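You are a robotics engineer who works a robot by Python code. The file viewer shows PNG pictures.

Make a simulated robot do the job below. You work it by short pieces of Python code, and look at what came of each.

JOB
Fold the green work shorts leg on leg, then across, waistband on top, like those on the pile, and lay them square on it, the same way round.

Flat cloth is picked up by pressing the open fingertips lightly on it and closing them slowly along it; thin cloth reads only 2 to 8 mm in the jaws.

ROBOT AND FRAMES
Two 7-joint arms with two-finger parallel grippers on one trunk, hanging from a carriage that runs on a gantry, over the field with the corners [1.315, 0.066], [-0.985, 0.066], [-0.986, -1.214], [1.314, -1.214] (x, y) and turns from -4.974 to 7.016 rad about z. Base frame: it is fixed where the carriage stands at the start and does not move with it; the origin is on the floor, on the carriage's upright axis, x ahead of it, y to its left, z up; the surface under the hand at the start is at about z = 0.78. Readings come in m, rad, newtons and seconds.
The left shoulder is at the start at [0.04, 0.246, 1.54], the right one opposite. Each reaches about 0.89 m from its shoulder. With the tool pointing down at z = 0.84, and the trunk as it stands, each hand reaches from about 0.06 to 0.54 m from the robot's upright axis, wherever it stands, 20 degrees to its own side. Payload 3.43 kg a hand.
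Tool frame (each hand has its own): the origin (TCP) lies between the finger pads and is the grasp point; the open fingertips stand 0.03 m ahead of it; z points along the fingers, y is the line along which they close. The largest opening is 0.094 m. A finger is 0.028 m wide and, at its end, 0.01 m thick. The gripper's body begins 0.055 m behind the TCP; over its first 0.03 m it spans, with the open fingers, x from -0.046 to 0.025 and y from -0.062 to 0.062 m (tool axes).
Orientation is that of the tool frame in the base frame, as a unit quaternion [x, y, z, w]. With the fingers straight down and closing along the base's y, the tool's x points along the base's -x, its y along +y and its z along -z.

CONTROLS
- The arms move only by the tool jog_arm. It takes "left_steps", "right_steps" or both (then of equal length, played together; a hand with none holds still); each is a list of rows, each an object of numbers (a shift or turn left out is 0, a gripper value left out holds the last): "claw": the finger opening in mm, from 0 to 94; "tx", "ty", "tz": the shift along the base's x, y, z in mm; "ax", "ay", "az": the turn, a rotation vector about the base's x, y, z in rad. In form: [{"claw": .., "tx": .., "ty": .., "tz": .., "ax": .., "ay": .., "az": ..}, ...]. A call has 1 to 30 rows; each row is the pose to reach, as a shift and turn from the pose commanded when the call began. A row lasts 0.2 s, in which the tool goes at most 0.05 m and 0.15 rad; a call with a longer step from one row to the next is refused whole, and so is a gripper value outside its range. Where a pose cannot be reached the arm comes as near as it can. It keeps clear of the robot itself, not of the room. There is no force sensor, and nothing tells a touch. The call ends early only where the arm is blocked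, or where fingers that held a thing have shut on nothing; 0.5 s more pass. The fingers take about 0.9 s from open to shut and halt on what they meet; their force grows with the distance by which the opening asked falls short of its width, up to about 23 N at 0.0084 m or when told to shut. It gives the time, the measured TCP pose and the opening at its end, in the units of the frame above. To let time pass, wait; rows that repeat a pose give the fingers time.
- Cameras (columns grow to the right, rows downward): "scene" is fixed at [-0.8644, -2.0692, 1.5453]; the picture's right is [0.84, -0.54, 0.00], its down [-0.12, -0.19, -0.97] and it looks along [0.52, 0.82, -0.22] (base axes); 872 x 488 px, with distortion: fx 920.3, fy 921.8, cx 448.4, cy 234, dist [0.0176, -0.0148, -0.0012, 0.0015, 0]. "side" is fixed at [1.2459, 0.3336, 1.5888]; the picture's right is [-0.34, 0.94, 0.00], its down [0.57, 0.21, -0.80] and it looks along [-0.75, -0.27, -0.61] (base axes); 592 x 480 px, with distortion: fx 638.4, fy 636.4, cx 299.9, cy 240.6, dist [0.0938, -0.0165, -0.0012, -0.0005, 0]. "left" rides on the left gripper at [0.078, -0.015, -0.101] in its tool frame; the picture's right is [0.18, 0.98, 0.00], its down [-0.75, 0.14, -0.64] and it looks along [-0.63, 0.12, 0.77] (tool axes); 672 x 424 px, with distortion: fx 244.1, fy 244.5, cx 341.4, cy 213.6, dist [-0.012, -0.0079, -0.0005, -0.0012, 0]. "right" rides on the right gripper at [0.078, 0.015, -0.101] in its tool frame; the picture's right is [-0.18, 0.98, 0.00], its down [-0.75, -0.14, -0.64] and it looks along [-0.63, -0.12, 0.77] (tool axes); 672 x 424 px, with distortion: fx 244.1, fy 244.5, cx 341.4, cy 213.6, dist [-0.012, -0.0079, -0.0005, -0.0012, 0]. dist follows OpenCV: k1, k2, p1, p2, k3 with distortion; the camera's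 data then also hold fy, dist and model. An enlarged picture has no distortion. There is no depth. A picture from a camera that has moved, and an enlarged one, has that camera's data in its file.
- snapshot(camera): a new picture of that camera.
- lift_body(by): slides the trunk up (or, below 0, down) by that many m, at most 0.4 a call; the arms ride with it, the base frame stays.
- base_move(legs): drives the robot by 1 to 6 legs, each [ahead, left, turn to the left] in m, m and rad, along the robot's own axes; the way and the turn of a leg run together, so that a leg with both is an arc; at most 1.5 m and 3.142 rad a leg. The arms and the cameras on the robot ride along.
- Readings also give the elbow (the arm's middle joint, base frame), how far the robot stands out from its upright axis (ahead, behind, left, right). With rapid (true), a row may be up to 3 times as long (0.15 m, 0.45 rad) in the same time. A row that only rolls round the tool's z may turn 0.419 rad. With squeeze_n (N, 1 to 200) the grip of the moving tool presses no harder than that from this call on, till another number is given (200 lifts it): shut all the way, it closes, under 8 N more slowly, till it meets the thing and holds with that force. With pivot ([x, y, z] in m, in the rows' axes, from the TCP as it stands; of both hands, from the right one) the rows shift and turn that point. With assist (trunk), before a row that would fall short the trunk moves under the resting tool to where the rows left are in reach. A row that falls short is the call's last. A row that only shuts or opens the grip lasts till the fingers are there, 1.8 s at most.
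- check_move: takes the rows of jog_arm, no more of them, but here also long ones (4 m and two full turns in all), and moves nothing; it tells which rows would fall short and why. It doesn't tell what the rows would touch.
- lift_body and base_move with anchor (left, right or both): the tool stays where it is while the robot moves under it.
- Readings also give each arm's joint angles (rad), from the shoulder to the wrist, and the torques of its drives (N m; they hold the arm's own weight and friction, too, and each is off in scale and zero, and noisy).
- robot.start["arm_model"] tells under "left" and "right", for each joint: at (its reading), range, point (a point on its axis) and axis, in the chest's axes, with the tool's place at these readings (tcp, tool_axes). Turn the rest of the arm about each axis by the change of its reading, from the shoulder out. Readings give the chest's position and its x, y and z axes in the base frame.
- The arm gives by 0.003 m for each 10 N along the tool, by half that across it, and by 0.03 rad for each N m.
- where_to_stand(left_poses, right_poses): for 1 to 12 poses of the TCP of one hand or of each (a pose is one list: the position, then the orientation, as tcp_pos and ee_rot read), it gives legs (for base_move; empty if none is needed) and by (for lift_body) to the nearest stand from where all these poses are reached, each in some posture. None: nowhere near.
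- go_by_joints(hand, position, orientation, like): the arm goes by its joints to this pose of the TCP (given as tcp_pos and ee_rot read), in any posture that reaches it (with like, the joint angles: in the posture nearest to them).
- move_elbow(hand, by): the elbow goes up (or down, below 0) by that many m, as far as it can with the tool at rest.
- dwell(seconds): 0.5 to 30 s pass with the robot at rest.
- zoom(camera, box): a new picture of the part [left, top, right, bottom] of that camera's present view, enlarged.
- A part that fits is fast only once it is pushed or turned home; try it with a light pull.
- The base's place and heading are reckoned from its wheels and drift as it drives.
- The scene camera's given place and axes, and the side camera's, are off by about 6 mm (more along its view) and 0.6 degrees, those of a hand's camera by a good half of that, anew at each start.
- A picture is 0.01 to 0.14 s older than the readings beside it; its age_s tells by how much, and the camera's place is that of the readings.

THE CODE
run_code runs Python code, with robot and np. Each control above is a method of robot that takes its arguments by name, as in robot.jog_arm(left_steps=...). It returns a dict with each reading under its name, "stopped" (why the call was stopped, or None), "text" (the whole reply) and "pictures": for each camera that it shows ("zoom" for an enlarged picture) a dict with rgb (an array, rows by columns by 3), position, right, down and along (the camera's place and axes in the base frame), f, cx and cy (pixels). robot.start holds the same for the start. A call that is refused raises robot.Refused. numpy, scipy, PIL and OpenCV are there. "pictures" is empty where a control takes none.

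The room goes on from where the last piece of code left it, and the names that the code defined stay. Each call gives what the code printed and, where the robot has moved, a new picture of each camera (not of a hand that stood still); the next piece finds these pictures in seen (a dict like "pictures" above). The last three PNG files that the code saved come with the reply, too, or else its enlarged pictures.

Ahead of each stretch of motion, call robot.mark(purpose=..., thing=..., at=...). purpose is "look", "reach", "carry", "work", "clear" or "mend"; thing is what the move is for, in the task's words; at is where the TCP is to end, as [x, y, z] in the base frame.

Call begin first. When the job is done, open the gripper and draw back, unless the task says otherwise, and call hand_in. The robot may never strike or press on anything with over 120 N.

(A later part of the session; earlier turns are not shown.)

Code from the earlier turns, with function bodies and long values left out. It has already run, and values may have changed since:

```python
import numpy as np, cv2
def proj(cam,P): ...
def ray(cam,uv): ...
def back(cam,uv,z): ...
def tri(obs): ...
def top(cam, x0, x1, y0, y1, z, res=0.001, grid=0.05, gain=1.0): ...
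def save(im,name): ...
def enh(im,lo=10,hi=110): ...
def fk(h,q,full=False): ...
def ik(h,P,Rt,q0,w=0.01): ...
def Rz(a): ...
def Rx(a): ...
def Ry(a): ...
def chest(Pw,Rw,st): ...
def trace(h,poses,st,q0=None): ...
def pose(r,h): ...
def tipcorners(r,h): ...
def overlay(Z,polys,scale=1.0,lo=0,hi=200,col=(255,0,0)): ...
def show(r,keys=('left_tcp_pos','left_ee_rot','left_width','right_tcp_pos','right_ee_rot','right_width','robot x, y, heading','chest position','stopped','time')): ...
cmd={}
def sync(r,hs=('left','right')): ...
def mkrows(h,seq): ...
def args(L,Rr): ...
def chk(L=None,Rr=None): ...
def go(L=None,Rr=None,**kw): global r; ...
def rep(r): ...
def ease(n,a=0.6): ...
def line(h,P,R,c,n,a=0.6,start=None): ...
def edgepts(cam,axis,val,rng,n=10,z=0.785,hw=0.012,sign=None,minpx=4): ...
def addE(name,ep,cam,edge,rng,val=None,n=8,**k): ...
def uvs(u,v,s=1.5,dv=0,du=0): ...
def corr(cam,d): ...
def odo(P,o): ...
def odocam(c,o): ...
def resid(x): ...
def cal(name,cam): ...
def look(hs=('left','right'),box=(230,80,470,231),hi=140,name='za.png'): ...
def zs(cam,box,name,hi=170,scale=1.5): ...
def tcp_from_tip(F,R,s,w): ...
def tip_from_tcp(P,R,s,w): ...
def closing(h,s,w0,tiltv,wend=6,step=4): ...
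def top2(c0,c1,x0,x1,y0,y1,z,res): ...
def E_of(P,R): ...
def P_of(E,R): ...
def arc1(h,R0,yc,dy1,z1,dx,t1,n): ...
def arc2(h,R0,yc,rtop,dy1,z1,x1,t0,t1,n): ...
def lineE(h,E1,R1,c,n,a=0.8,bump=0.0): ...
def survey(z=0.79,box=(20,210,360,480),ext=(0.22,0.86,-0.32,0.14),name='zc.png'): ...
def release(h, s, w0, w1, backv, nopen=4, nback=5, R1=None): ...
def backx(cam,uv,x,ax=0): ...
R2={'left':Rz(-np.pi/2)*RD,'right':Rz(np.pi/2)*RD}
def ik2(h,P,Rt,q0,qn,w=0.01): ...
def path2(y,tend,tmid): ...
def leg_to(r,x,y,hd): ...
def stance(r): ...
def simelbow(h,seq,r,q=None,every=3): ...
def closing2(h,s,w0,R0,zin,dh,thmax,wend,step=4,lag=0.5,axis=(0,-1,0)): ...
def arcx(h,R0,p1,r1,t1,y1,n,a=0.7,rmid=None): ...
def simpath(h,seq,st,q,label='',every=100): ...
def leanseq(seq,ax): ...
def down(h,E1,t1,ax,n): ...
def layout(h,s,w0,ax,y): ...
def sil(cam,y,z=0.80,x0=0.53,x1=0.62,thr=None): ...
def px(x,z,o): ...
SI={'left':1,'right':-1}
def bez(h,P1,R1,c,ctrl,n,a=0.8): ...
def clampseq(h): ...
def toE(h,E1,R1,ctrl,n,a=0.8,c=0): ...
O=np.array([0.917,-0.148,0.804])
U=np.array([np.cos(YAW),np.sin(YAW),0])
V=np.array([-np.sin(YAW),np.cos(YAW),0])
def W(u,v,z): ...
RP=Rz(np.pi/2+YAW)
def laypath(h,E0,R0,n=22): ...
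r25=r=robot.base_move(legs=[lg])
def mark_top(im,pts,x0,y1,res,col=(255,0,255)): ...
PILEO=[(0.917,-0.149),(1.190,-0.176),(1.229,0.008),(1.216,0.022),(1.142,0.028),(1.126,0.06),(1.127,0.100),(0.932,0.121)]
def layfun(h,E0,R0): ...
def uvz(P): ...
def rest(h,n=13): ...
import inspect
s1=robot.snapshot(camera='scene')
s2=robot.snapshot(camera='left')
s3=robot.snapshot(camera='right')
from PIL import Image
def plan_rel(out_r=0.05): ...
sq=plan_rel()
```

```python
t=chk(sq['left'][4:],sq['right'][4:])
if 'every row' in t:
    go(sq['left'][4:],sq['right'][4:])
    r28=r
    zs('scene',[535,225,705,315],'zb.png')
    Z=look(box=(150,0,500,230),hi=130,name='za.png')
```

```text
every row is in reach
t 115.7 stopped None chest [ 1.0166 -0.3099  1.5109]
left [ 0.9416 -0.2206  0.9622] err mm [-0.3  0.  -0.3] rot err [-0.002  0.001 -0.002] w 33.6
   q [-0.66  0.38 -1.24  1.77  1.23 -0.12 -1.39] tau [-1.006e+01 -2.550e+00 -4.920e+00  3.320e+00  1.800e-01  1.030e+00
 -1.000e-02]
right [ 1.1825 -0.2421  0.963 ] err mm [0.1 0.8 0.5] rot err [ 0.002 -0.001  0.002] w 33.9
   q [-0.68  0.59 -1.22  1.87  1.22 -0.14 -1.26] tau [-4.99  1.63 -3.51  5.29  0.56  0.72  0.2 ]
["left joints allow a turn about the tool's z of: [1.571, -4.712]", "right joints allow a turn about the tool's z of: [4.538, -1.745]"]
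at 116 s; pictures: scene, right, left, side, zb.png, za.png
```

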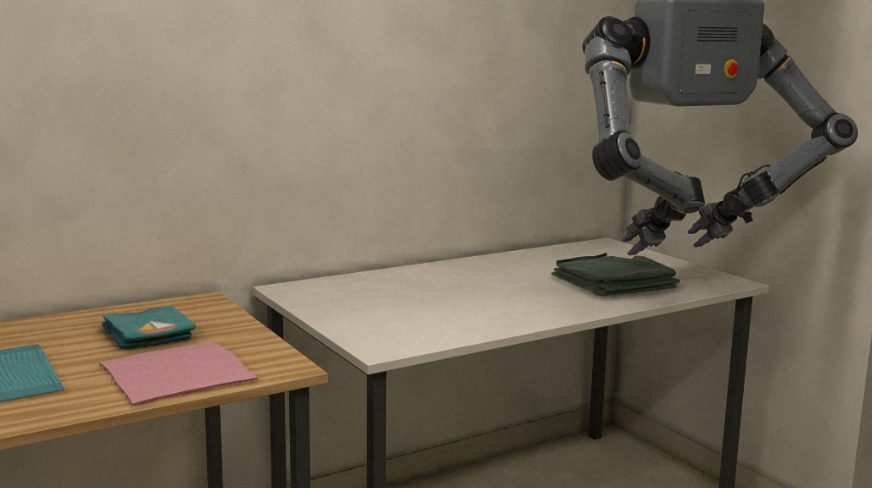

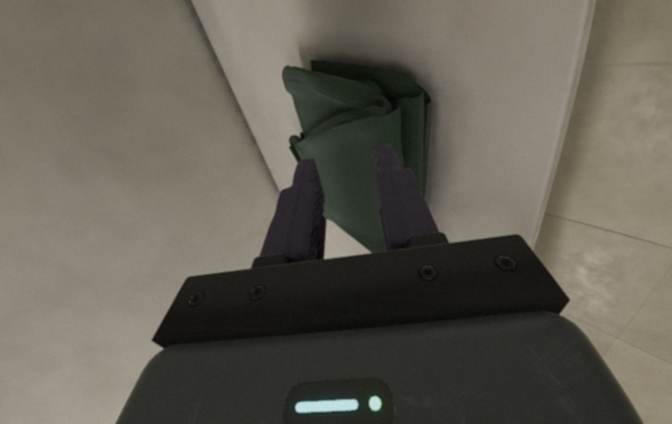

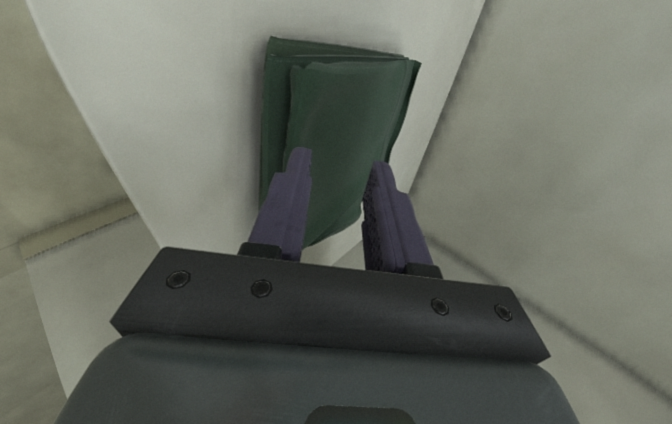

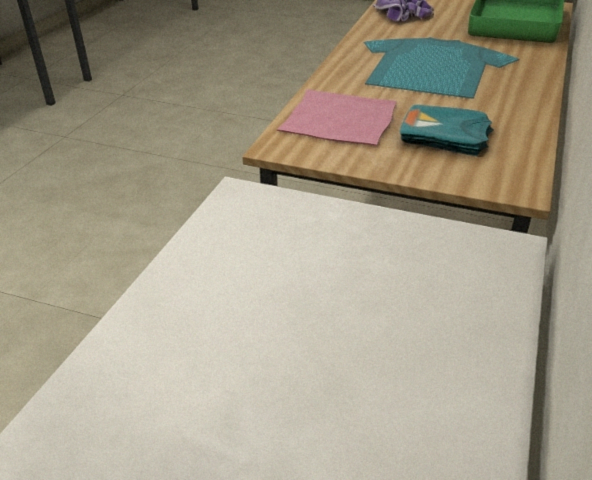

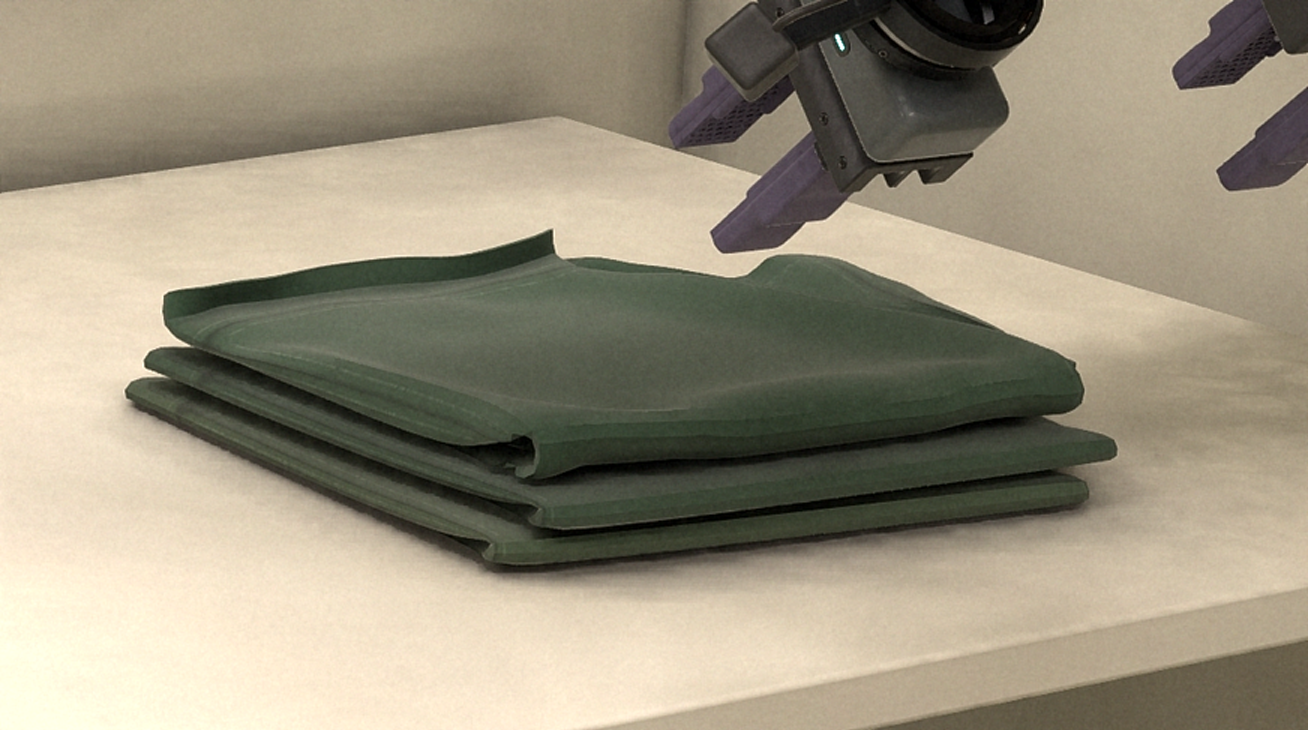

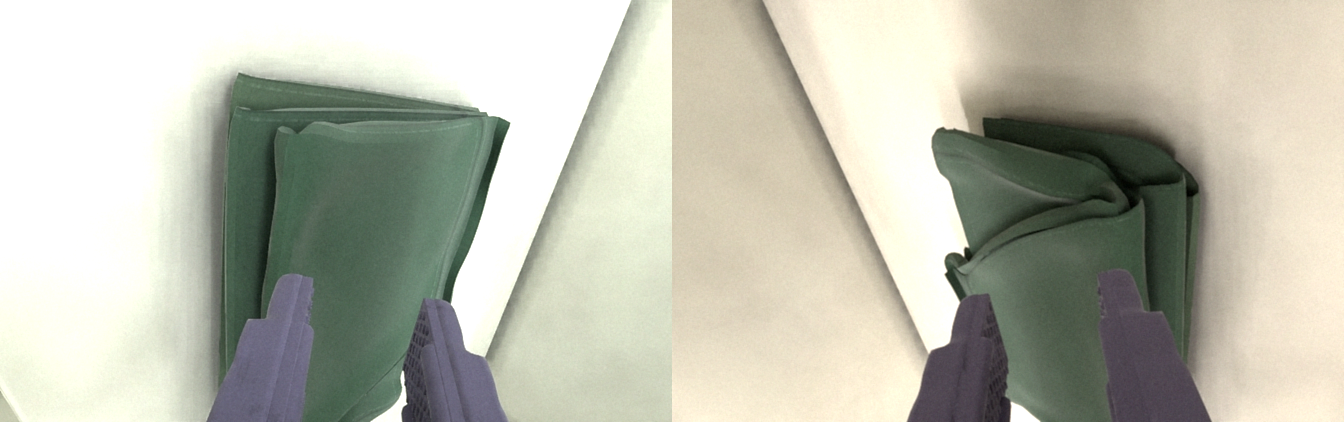

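```python
print(r['text'][:1200])
ZR=robot.zoom(camera='right',box=[265,45,445,170])['pictures']['zoom']
save(cv2.resize(enh(ZR['rgb'],0,110),None,fx=2,fy=2,interpolation=cv2.INTER_CUBIC),'zr.png')
ZS=robot.zoom(camera='scene',box=[590,240,700,300])['pictures']['zoom']
save(cv2.resize(enh(ZS['rgb'],0,130),None,fx=1.5,fy=1.5,interpolation=cv2.INTER_CUBIC),'zs.png')
ZL=robot.zoom(camera='left',box=[240,20,440,260])['pictures']['zoom']
save(cv2.resize(enh(ZL['rgb'],0,130),None,fx=2,fy=2,interpolation=cv2.INTER_CUBIC),'zl.png')
print(ZR['rgb'].shape,ZS['rgb'].shape,ZL['rgb'].shape)
print(uvz(ZR['position']),uvz(ZL['position']))
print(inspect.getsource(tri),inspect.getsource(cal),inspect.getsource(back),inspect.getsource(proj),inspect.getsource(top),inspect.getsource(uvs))
```

```text
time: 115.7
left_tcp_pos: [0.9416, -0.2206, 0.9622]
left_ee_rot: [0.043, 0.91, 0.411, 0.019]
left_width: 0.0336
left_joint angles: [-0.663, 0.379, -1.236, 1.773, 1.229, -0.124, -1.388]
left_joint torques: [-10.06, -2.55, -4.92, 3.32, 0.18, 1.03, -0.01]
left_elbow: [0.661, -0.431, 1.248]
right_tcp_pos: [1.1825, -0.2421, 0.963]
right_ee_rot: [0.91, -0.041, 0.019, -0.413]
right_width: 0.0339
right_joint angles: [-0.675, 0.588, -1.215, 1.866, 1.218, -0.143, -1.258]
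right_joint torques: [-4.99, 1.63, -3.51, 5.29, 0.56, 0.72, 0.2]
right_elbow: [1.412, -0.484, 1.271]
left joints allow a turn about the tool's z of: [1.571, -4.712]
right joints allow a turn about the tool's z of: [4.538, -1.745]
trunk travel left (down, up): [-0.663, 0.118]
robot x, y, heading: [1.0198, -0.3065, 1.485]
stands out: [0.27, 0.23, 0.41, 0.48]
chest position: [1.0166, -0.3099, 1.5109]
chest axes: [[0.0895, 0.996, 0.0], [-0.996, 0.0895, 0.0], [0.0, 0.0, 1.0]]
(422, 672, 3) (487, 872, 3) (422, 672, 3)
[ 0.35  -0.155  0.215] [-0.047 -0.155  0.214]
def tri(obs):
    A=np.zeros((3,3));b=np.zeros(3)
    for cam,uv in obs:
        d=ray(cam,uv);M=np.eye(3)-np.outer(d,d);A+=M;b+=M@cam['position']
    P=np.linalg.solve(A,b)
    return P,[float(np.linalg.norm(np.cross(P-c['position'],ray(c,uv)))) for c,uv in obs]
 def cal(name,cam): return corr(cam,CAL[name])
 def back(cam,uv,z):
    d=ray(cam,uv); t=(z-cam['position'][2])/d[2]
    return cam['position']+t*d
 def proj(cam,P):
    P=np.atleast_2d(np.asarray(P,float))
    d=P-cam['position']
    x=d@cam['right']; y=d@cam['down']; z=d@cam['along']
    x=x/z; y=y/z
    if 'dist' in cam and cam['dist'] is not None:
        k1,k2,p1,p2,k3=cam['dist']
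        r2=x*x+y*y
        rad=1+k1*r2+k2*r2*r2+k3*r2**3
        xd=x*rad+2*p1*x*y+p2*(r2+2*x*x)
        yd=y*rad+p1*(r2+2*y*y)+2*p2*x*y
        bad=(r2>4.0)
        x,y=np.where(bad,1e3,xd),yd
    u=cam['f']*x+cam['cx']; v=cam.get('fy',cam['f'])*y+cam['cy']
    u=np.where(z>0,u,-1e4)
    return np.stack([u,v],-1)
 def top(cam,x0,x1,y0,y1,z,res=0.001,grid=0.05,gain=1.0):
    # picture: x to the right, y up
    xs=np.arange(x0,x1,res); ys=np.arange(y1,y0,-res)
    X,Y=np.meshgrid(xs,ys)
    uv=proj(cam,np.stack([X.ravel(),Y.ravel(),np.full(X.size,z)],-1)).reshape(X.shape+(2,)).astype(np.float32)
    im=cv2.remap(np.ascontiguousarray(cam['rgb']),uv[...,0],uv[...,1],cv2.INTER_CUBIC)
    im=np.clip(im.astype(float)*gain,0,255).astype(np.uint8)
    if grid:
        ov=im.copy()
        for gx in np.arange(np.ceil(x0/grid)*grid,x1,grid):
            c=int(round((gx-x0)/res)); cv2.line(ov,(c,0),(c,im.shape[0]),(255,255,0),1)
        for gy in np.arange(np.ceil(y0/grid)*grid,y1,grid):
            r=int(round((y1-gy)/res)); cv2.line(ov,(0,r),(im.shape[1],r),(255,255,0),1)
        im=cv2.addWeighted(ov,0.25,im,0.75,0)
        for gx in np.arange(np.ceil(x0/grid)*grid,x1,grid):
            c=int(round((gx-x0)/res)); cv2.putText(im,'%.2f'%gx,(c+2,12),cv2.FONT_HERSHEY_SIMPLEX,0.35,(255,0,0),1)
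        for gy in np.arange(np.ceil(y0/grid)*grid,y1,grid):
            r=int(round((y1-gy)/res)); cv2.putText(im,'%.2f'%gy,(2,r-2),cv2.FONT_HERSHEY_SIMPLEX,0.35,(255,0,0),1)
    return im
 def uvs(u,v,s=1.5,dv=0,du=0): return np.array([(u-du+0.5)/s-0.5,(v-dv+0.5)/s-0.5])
at 116 s; pictures: zr.png, zs.png, zl.png
```

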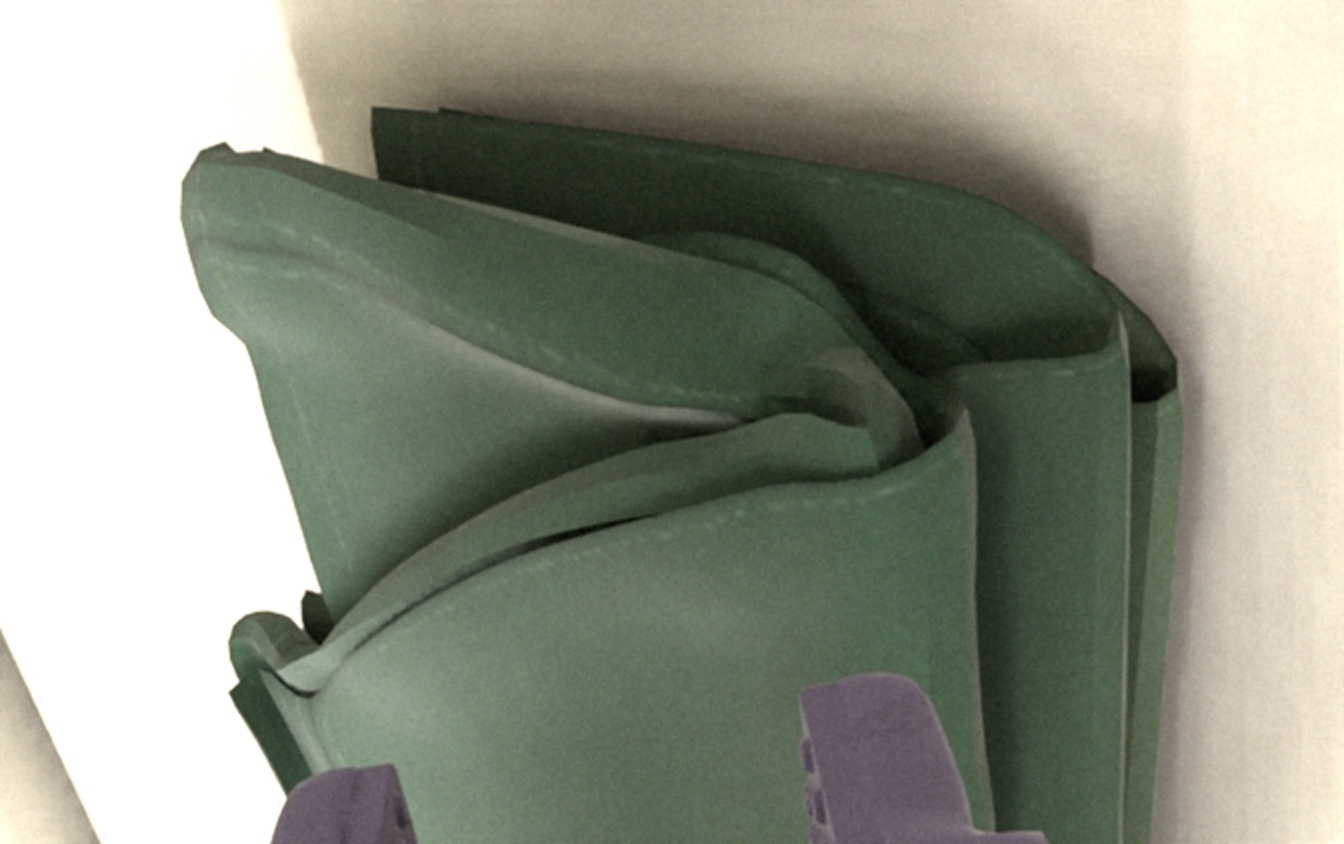

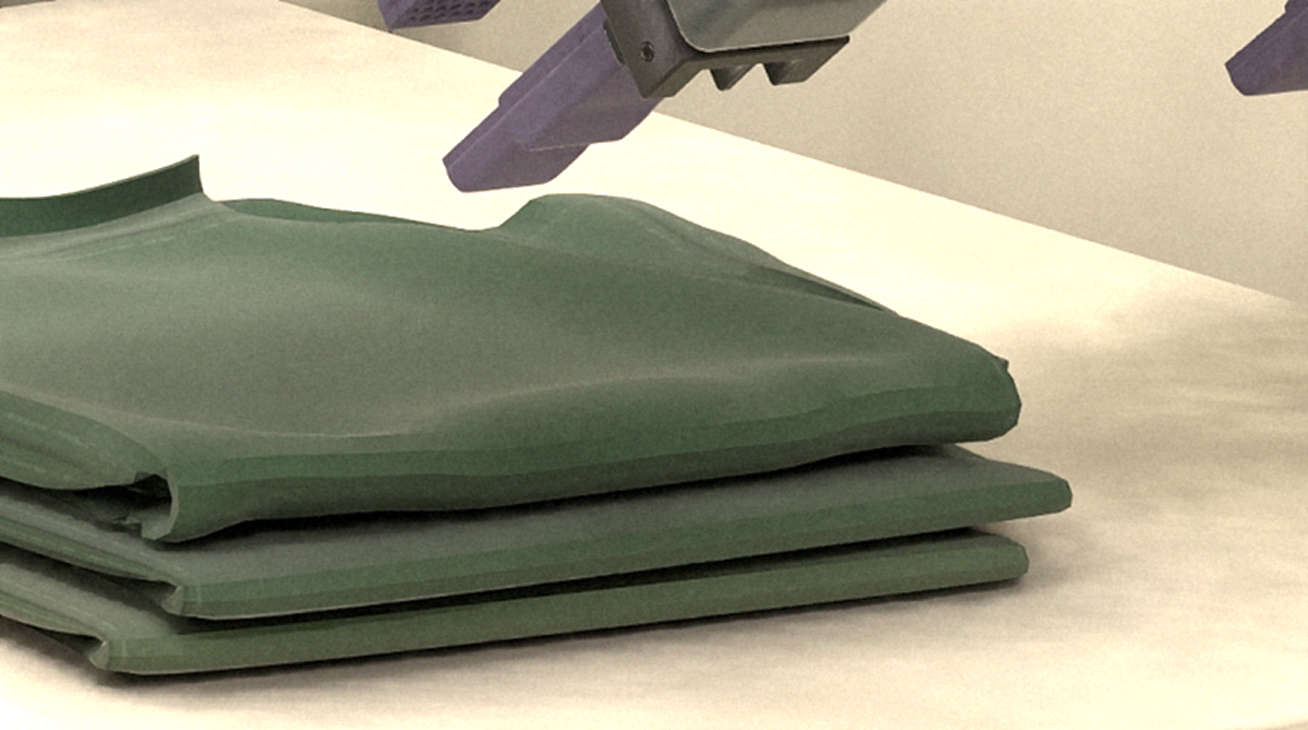

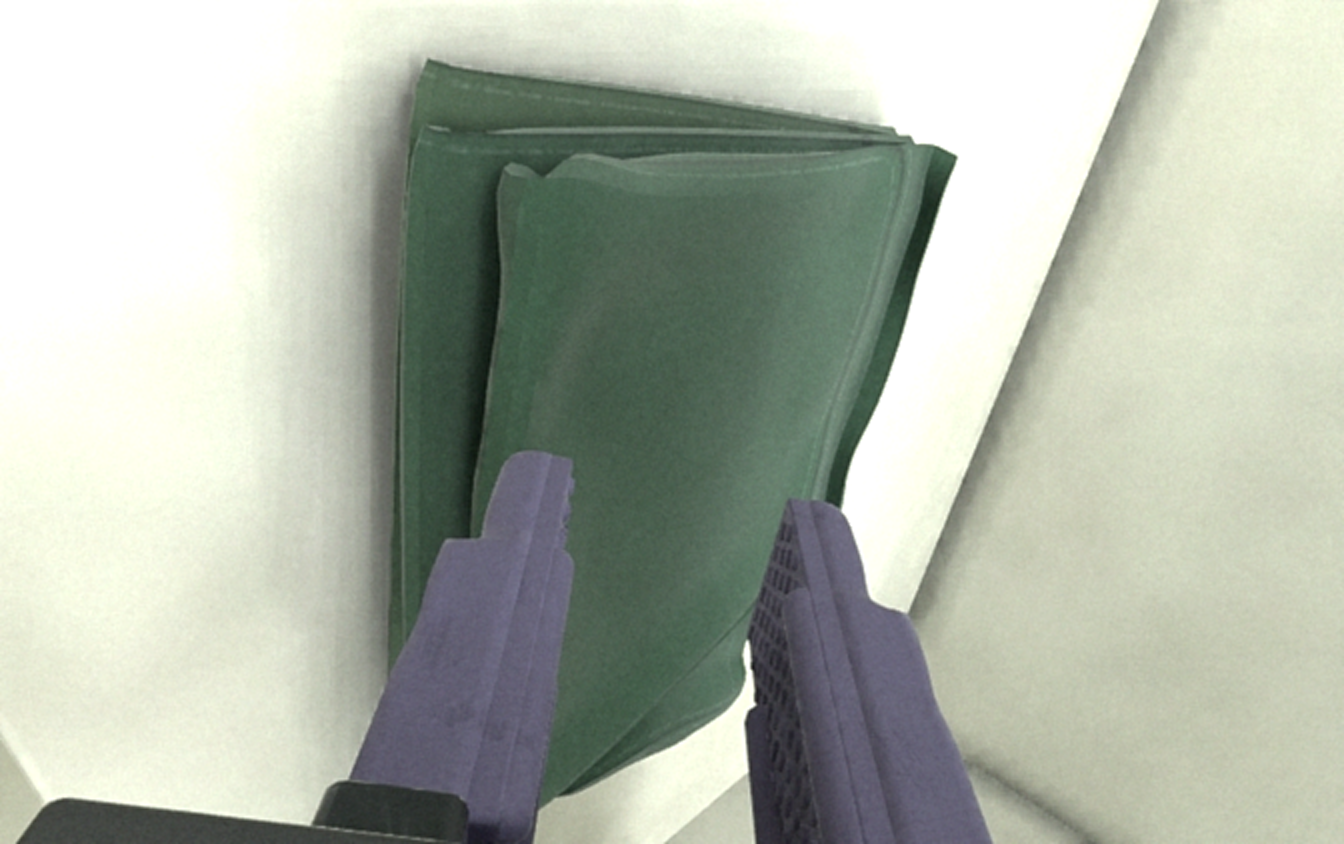

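```python
cR=cal('right',ZR); cL=cal('left',ZL); cS=cal('scene',ZS)
def bz(c,u,v,zs_,s=2): 
    return [np.round(uvz(back(c,uvs(u,v,s),0.804+z)),3).tolist() for z in zs_]
print('lower leg edge')
for p in [(900,360),(850,305),(800,258),(720,232),(650,238)]:
    print(p,bz(cR,*p,[0.0,0.01,0.02]))
print('upper leg outer edge')
for p in [(860,350),(780,285),(640,245),(450,200),(265,150),(225,143),(183,200),(215,315),(247,345),(325,600)]:
    print(p,bz(cR,*p,[0.01,0.02,0.03]))
print('pile edge')
for p in [(372,108),(440,108),(700,145),(980,197),(1120,312)]:
    print(p,bz(cR,*p,[-0.024,-0.012,-0.006,0.0]))
print('tri hem corner')
for a,b in [((190,180),(545,196)),((215,315),(525,205)),((247,345),(490,229)),((235,690),(198,156)),((965,410),(1015,400))]:
    P,e=tri([(cR,uvs(*a,2)),(cS,uvs(*b,1.5))]); print(a,b,np.round(uvz(P),3),np.round(e,4))
for a,b in [((190,180),(740,695)),((247,345),(748,640))]:
    P,e=tri([(cR,uvs(*a,2)),(cL,uvs(*b,2))]); print(a,b,np.round(uvz(P),3),np.round(e,4))
print([np.round(uvz(np.array([p[0],p[1],0.8])),3).tolist() for p in PILEO])
```

```text
lower leg edge
(900, 360) [[0.265, 0.038, 0.0], [0.268, 0.03, 0.01], [0.272, 0.021, 0.02]]
(850, 305) [[0.273, 0.048, 0.0], [0.276, 0.039, 0.01], [0.279, 0.03, 0.02]]
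(800, 258) [[0.279, 0.058, 0.0], [0.282, 0.049, 0.01], [0.286, 0.039, 0.02]]
(720, 232) [[0.283, 0.077, 0.0], [0.286, 0.066, 0.01], [0.289, 0.056, 0.02]]
(650, 238) [[0.281, 0.095, 0.0], [0.284, 0.083, 0.01], [0.288, 0.072, 0.02]]
upper leg outer edge
(860, 350) [[0.269, 0.038, 0.01], [0.273, 0.029, 0.02], [0.277, 0.019, 0.03]]
(780, 285) [[0.278, 0.054, 0.01], [0.282, 0.044, 0.02], [0.285, 0.034, 0.03]]
(640, 245) [[0.283, 0.086, 0.01], [0.286, 0.075, 0.02], [0.29, 0.063, 0.03]]
(450, 200) [[0.29, 0.139, 0.01], [0.293, 0.125, 0.02], [0.295, 0.111, 0.03]]
(265, 150) [[0.299, 0.201, 0.01], [0.301, 0.184, 0.02], [0.304, 0.167, 0.03]]
(225, 143) [[0.3, 0.217, 0.01], [0.303, 0.199, 0.02], [0.305, 0.181, 0.03]]
(183, 200) [[0.289, 0.244, 0.01], [0.292, 0.225, 0.02], [0.294, 0.206, 0.03]]
(215, 315) [[0.263, 0.246, 0.01], [0.268, 0.226, 0.02], [0.272, 0.207, 0.03]]
(247, 345) [[0.257, 0.234, 0.01], [0.262, 0.216, 0.02], [0.266, 0.197, 0.03]]
(325, 600) [[0.193, 0.234, 0.01], [0.2, 0.215, 0.02], [0.208, 0.197, 0.03]]
pile edge
(372, 108) [[0.299, 0.208, -0.024], [0.301, 0.19, -0.012], [0.302, 0.181, -0.006], [0.303, 0.172, 0.0]]
(440, 108) [[0.298, 0.183, -0.024], [0.3, 0.166, -0.012], [0.302, 0.158, -0.006], [0.303, 0.149, 0.0]]
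(700, 145) [[0.29, 0.104, -0.024], [0.293, 0.092, -0.012], [0.295, 0.085, -0.006], [0.296, 0.079, 0.0]]
(980, 197) [[0.282, 0.04, -0.024], [0.285, 0.031, -0.012], [0.287, 0.026, -0.006], [0.289, 0.021, 0.0]]
(1120, 312) [[0.266, 0.014, -0.024], [0.27, 0.005, -0.012], [0.272, 0.001, -0.006], [0.274, -0.003, 0.0]]
tri hem corner
(190, 180) (545, 196) [0.292 0.237 0.015] [0.004 0.004]
(215, 315) (525, 205) [0.269 0.22  0.023] [0.0005 0.0005]
(247, 345) (490, 229) [0.26  0.223 0.016] [0.0002 0.0002]
(235, 690) (198, 156) [0.177 0.244 0.039] [0.0003 0.0003]
(965, 410) (1015, 400) [0.264 0.012 0.019] [0.002 0.002]
(190, 180) (740, 695) [0.295 0.224 0.02 ] [0.0024 0.0024]
(247, 345) (748, 640) [0.258 0.23  0.013] [0.0005 0.0005]
[[0.0, -0.001, -0.004], [0.274, -0.003, -0.004], [0.296, 0.184, -0.004], [0.282, 0.197, -0.004], [0.208, 0.196, -0.004], [0.189, 0.226, -0.004], [0.186, 0.266, -0.004], [-0.01, 0.269, -0.004]]
at 116 s; pictures: none, as the robot has not moved
```

```python
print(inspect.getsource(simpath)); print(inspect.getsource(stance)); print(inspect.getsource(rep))
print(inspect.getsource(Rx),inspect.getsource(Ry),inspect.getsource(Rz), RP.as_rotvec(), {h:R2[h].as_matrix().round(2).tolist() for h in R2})
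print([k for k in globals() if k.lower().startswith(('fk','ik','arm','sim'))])
```

```text
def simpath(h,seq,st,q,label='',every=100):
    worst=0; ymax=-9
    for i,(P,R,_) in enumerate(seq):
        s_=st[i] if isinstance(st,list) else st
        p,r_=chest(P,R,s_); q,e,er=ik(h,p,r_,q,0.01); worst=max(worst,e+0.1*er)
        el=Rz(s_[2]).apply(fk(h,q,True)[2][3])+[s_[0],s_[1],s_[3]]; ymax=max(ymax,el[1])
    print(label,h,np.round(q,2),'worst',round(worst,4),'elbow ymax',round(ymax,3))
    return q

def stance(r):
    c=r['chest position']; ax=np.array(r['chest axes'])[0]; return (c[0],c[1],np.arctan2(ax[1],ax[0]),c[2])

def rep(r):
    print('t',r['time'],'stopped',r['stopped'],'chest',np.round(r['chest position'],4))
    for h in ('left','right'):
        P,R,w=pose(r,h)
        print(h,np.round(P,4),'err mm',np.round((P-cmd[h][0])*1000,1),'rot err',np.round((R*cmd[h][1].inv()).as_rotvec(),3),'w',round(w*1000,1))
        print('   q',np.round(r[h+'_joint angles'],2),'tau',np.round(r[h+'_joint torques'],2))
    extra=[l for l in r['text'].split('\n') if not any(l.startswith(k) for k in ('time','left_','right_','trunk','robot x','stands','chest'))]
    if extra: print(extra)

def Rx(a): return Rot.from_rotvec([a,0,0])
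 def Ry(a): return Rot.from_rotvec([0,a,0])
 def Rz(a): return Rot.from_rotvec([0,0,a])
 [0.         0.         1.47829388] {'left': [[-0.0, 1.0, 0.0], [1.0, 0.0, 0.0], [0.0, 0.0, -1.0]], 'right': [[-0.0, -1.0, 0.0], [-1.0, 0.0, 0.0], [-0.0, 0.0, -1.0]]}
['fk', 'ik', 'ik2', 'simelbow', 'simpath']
at 116 s; pictures: none, as the robot has not moved
```

```python
st=stance(r28); q0=np.array(r28['right_joint angles'])
def camof(P,R,h='right'):
    c=dict(seen[h]); 
    s=-SI[h]
    c['position']=P+R.apply([0.078,0.015*s,-0.101]); c['right']=R.apply([-0.18*s,0.98,0]); c['down']=R.apply([-0.75,-0.14*s,-0.64]); c['along']=R.apply([-0.63,-0.12*s,0.77]); return c
for (u,v,z,pit,yaw) in [(0.38,0.04,0.04,-1.1,0),(0.36,0.08,0.04,-1.1,0),(0.37,0.10,0.04,-1.1,0.25),(0.36,0.10,0.045,-0.85,0.0),(0.36,0.12,0.04,-1.15,0.3)]:
    R=Rz(yaw)*RP*Ry(pit)*R2['right']; P=W(u,v,z)
    seq=line('right',P,R,34,10)
    q=q0.copy(); els=[]
    for Pi,Ri,_ in seq:
        p,r_=chest(Pi,Ri,st); q,e,er=ik('right',p,r_,q,0.01)
        J=Rz(st[2]).apply(np.array(fk('right',q,True)[2]))+[st[0],st[1],st[3]]; els.append(J[3])
    c=camof(P,R); cp=uvz(c['position'])
    print((u,v,z,pit,yaw),'q',np.round(q,2),'e',round(e,4),'elbow',np.round(els[-1],3),'max x',round(max(e_[0] for e_ in els),3),'wrist',np.round(J[5],3))
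    print('   cam',np.round(cp,3),'angle',round(np.degrees(np.arctan2(cp[2]-0.003,cp[0]-0.29))),'px',np.round(proj(c,[W(0.29,0.2,0.003),W(0.28,0.08,0.003),W(0.18,0.25,0.03)])).tolist())
```

```text
(0.38, 0.04, 0.04, -1.1, 0) q [-0.42  0.51 -1.05  1.22  1.04  0.13 -0.76] e 0.0001 elbow [ 1.398 -0.416  1.223] max x 1.42 wrist [ 1.283 -0.312  0.93 ]
   cam [ 0.458 -0.057  0.072] angle 22 px [[323.0, 188.0], [375.0, 251.0], [312.0, 235.0]]
(0.36, 0.08, 0.04, -1.1, 0) q [-0.36  0.49 -1.04  1.24  0.99  0.08 -0.8 ] e 0.0 elbow [ 1.391 -0.398  1.213] max x 1.417 wrist [ 1.267 -0.27   0.93 ]
   cam [ 0.438 -0.017  0.072] angle 25 px [[333.0, 189.0], [401.0, 266.0], [318.0, 240.0]]
(0.37, 0.1, 0.04, -1.1, 0.25) q [-0.28  0.63 -1.1   1.26  0.82  0.18 -0.81] e 0.0001 elbow [ 1.435 -0.375  1.228] max x 1.445 wrist [ 1.321 -0.25   0.93 ]
   cam [0.47  0.025 0.072] angle 21 px [[331.0, 177.0], [399.0, 273.0], [307.0, 217.0]]
(0.36, 0.1, 0.045, -0.85, 0.0) q [-0.33  0.63 -1.02  1.5   0.77 -0.26 -0.86] e 0.0 elbow [ 1.434 -0.387  1.231] max x 1.436 wrist [ 1.271 -0.224  0.974]
   cam [0.438 0.014 0.1  ] angle 33 px [[321.0, 202.0], [418.0, 269.0], [303.0, 259.0]]
(0.36, 0.12, 0.04, -1.15, 0.3) q [-0.24  0.6  -1.1   1.21  0.8   0.25 -0.81] e 0.0001 elbow [ 1.429 -0.362  1.221] max x 1.443 wrist [ 1.322 -0.231  0.922]
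   cam [0.464 0.049 0.068] angle 20 px [[343.0, 175.0], [414.0, 288.0], [314.0, 213.0]]
at 116 s; pictures: none, as the robot has not moved
```

```python
def zavg(cam,box,n=4):
    acc=None
    for i in range(n):
        Z=robot.zoom(camera=cam,box=list(box))['pictures']['zoom']
        acc=Z['rgb'].astype(float) if acc is None else acc+Z['rgb']
    Z=dict(Z); Z['rgb']=(acc/n); return Z
Z1=zavg('right',[278,45,390,115])
im=np.clip((Z1['rgb']-8)/(85-8),0,1)**0.8*255
save(cv2.resize(im.astype(np.uint8),None,fx=2,fy=2,interpolation=cv2.INTER_CUBIC),'z1.png')
Z2=zavg('right',[278,55,334,90])
im=np.clip((Z2['rgb']-8)/(85-8),0,1)**0.8*255
save(cv2.resize(im.astype(np.uint8),None,fx=2,fy=2,interpolation=cv2.INTER_CUBIC),'z2.png')
```

```text
at 116 s; pictures: z1.png, z2.png
```

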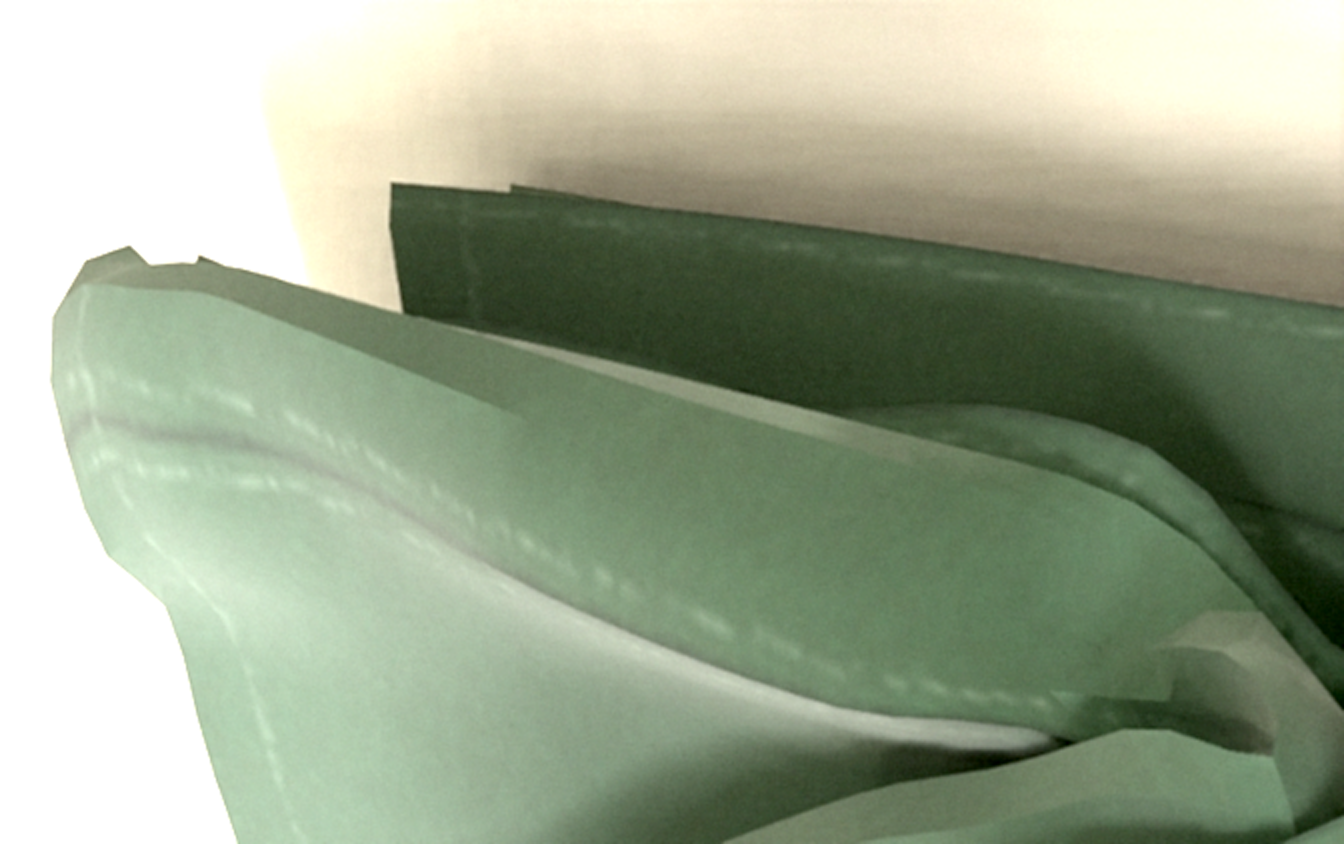

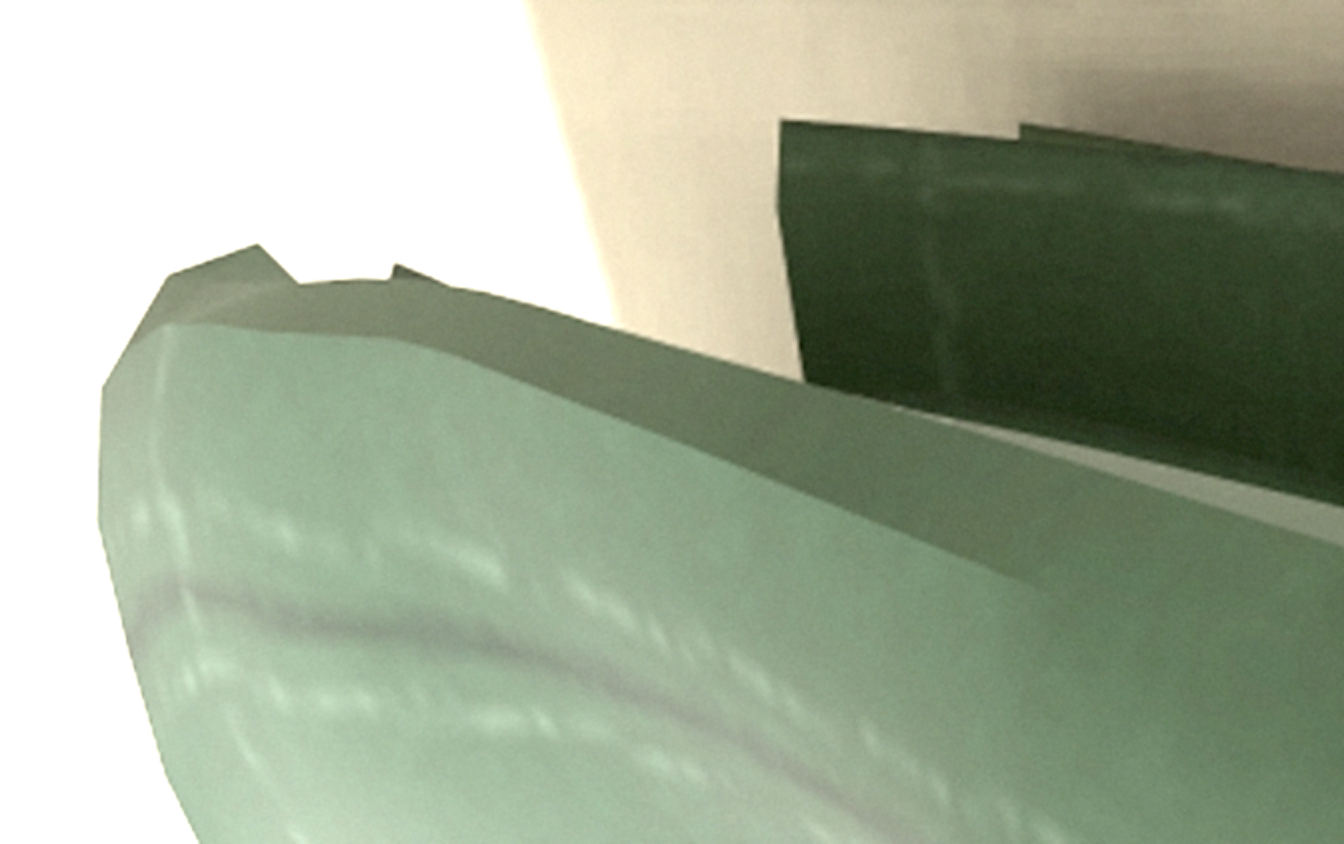

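```python
S0=robot.start['pictures']['scene']['rgb']; S1=robot.snapshot(camera='scene')['pictures']['scene']['rgb']
D0=robot.start['pictures']['side']['rgb']; D1=robot.snapshot(camera='side')['pictures']['side']['rgb']
cr=lambda im:cv2.resize(enh(im[235:310,540:700],0,170),None,fx=4,fy=4,interpolation=cv2.INTER_CUBIC)
cr2=lambda im:cv2.resize(im[280:430,0:320],None,fx=2,fy=2,interpolation=cv2.INTER_CUBIC)
save(np.vstack([np.hstack([cr(S0),cr(S1)]),np.hstack([cr2(S0),cr2(S1)])]),'cmp.png')
save(np.hstack([D0,D1]),'cmp2.png')
ZS2=robot.zoom(camera='scene',box=[535,225,705,315])['pictures']['zoom']; cS2=cal('scene',ZS2)
for n,a,b in [('mine fold/mid',(510,163),(535,440)),('mine waist/mid lip',(956,155),(165,292)),('pile top fold/mid',(425,127),(537,510)),('pile low fold/mid',(428,60),(490,545)),('pile top waist/mid',(912,138),(148,352))]:
    P,e=tri([(cL,uvs(*a,2)),(cS2,uvs(*b,1.5))]); print(n,np.round(uvz(P),3),np.round(e,4))
for n,a,b in [('mine fold/outer',(965,410),(1075,362)),('pile top fold/outer',(1120,312),(1115,445)),('mine waist/outer',(235,690),(552,230))]:
    P,e=tri([(cR,uvs(*a,2)),(cS2,uvs(*b,1.5))]); print(n,np.round(uvz(P),3),np.round(e,4))
print('lower hem corner',[np.round(uvz(back(cal('right',Z2),uvs(395,265,2),0.804+z)),3).tolist() for z in (0,0.005,0.01)])
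```

```text
mine fold/mid [-0.002  0.009  0.029] [0.0018 0.0018]
mine waist/mid lip [-0.006  0.257  0.028] [0.0003 0.0003]
pile top fold/mid [-0.004  0.003  0.003] [0.0018 0.0018]
pile low fold/mid [-0.016  0.016 -0.012] [0.0016 0.0016]
pile top waist/mid [-0.007  0.267  0.   ] [0.0003 0.0003]
mine fold/outer [0.264 0.012 0.026] [0.0065 0.0065]
pile top fold/outer [ 0.273 -0.    -0.001] [0.0015 0.0015]
mine waist/outer [0.177 0.245 0.039] [0.0003 0.0003]
lower hem corner [[0.297, 0.218, 0.0], [0.298, 0.21, 0.005], [0.299, 0.201, 0.01]]
at 116 s; pictures: cmp.png, cmp2.png
```

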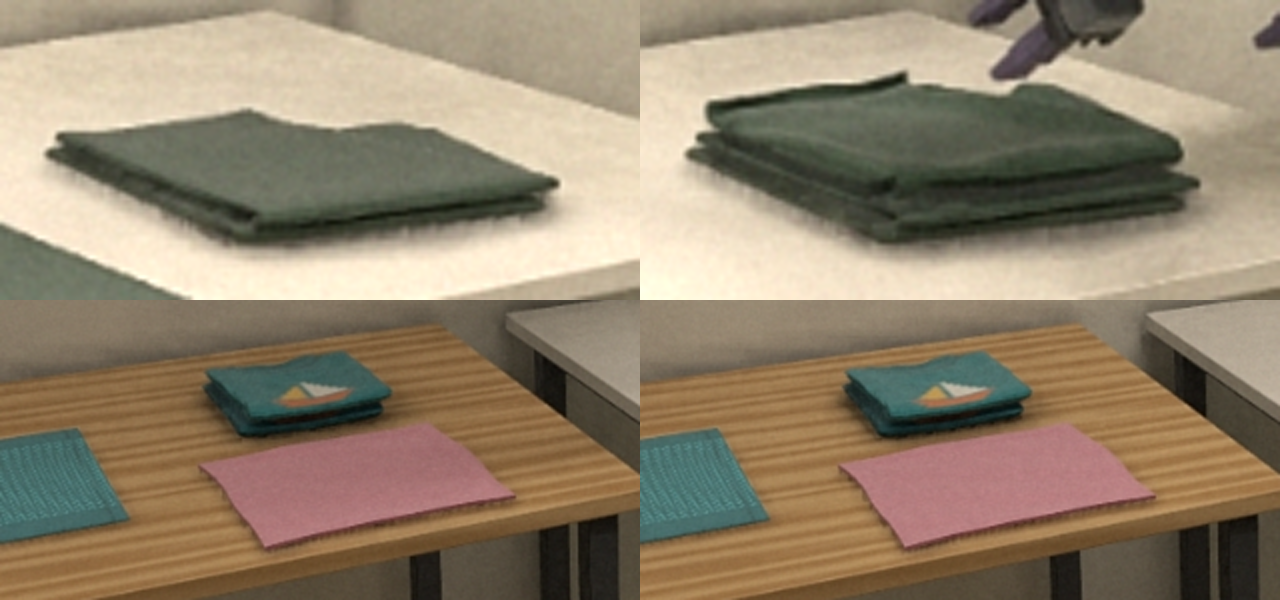

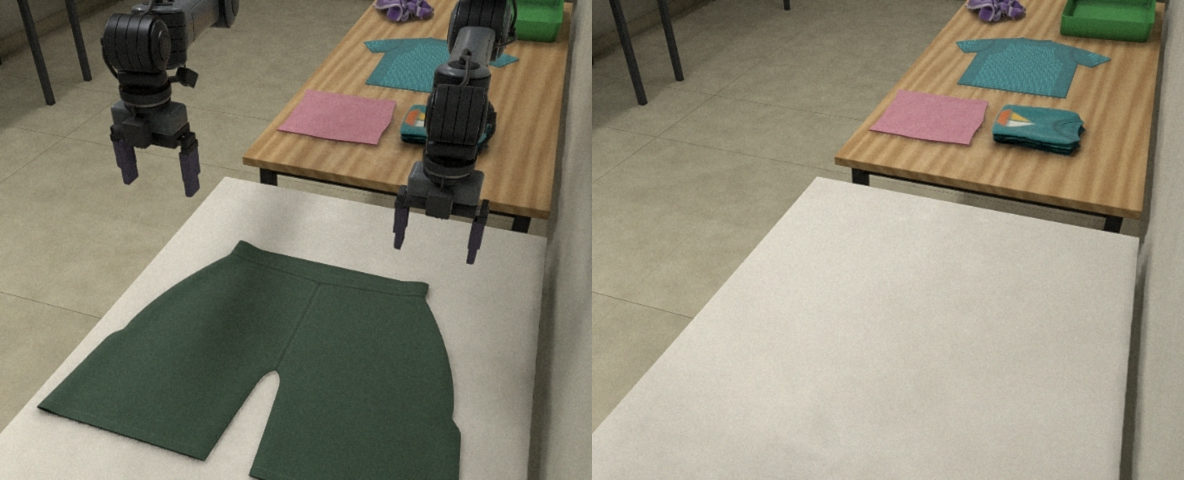

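Request:
hand_in()

```text
Handed in.
```

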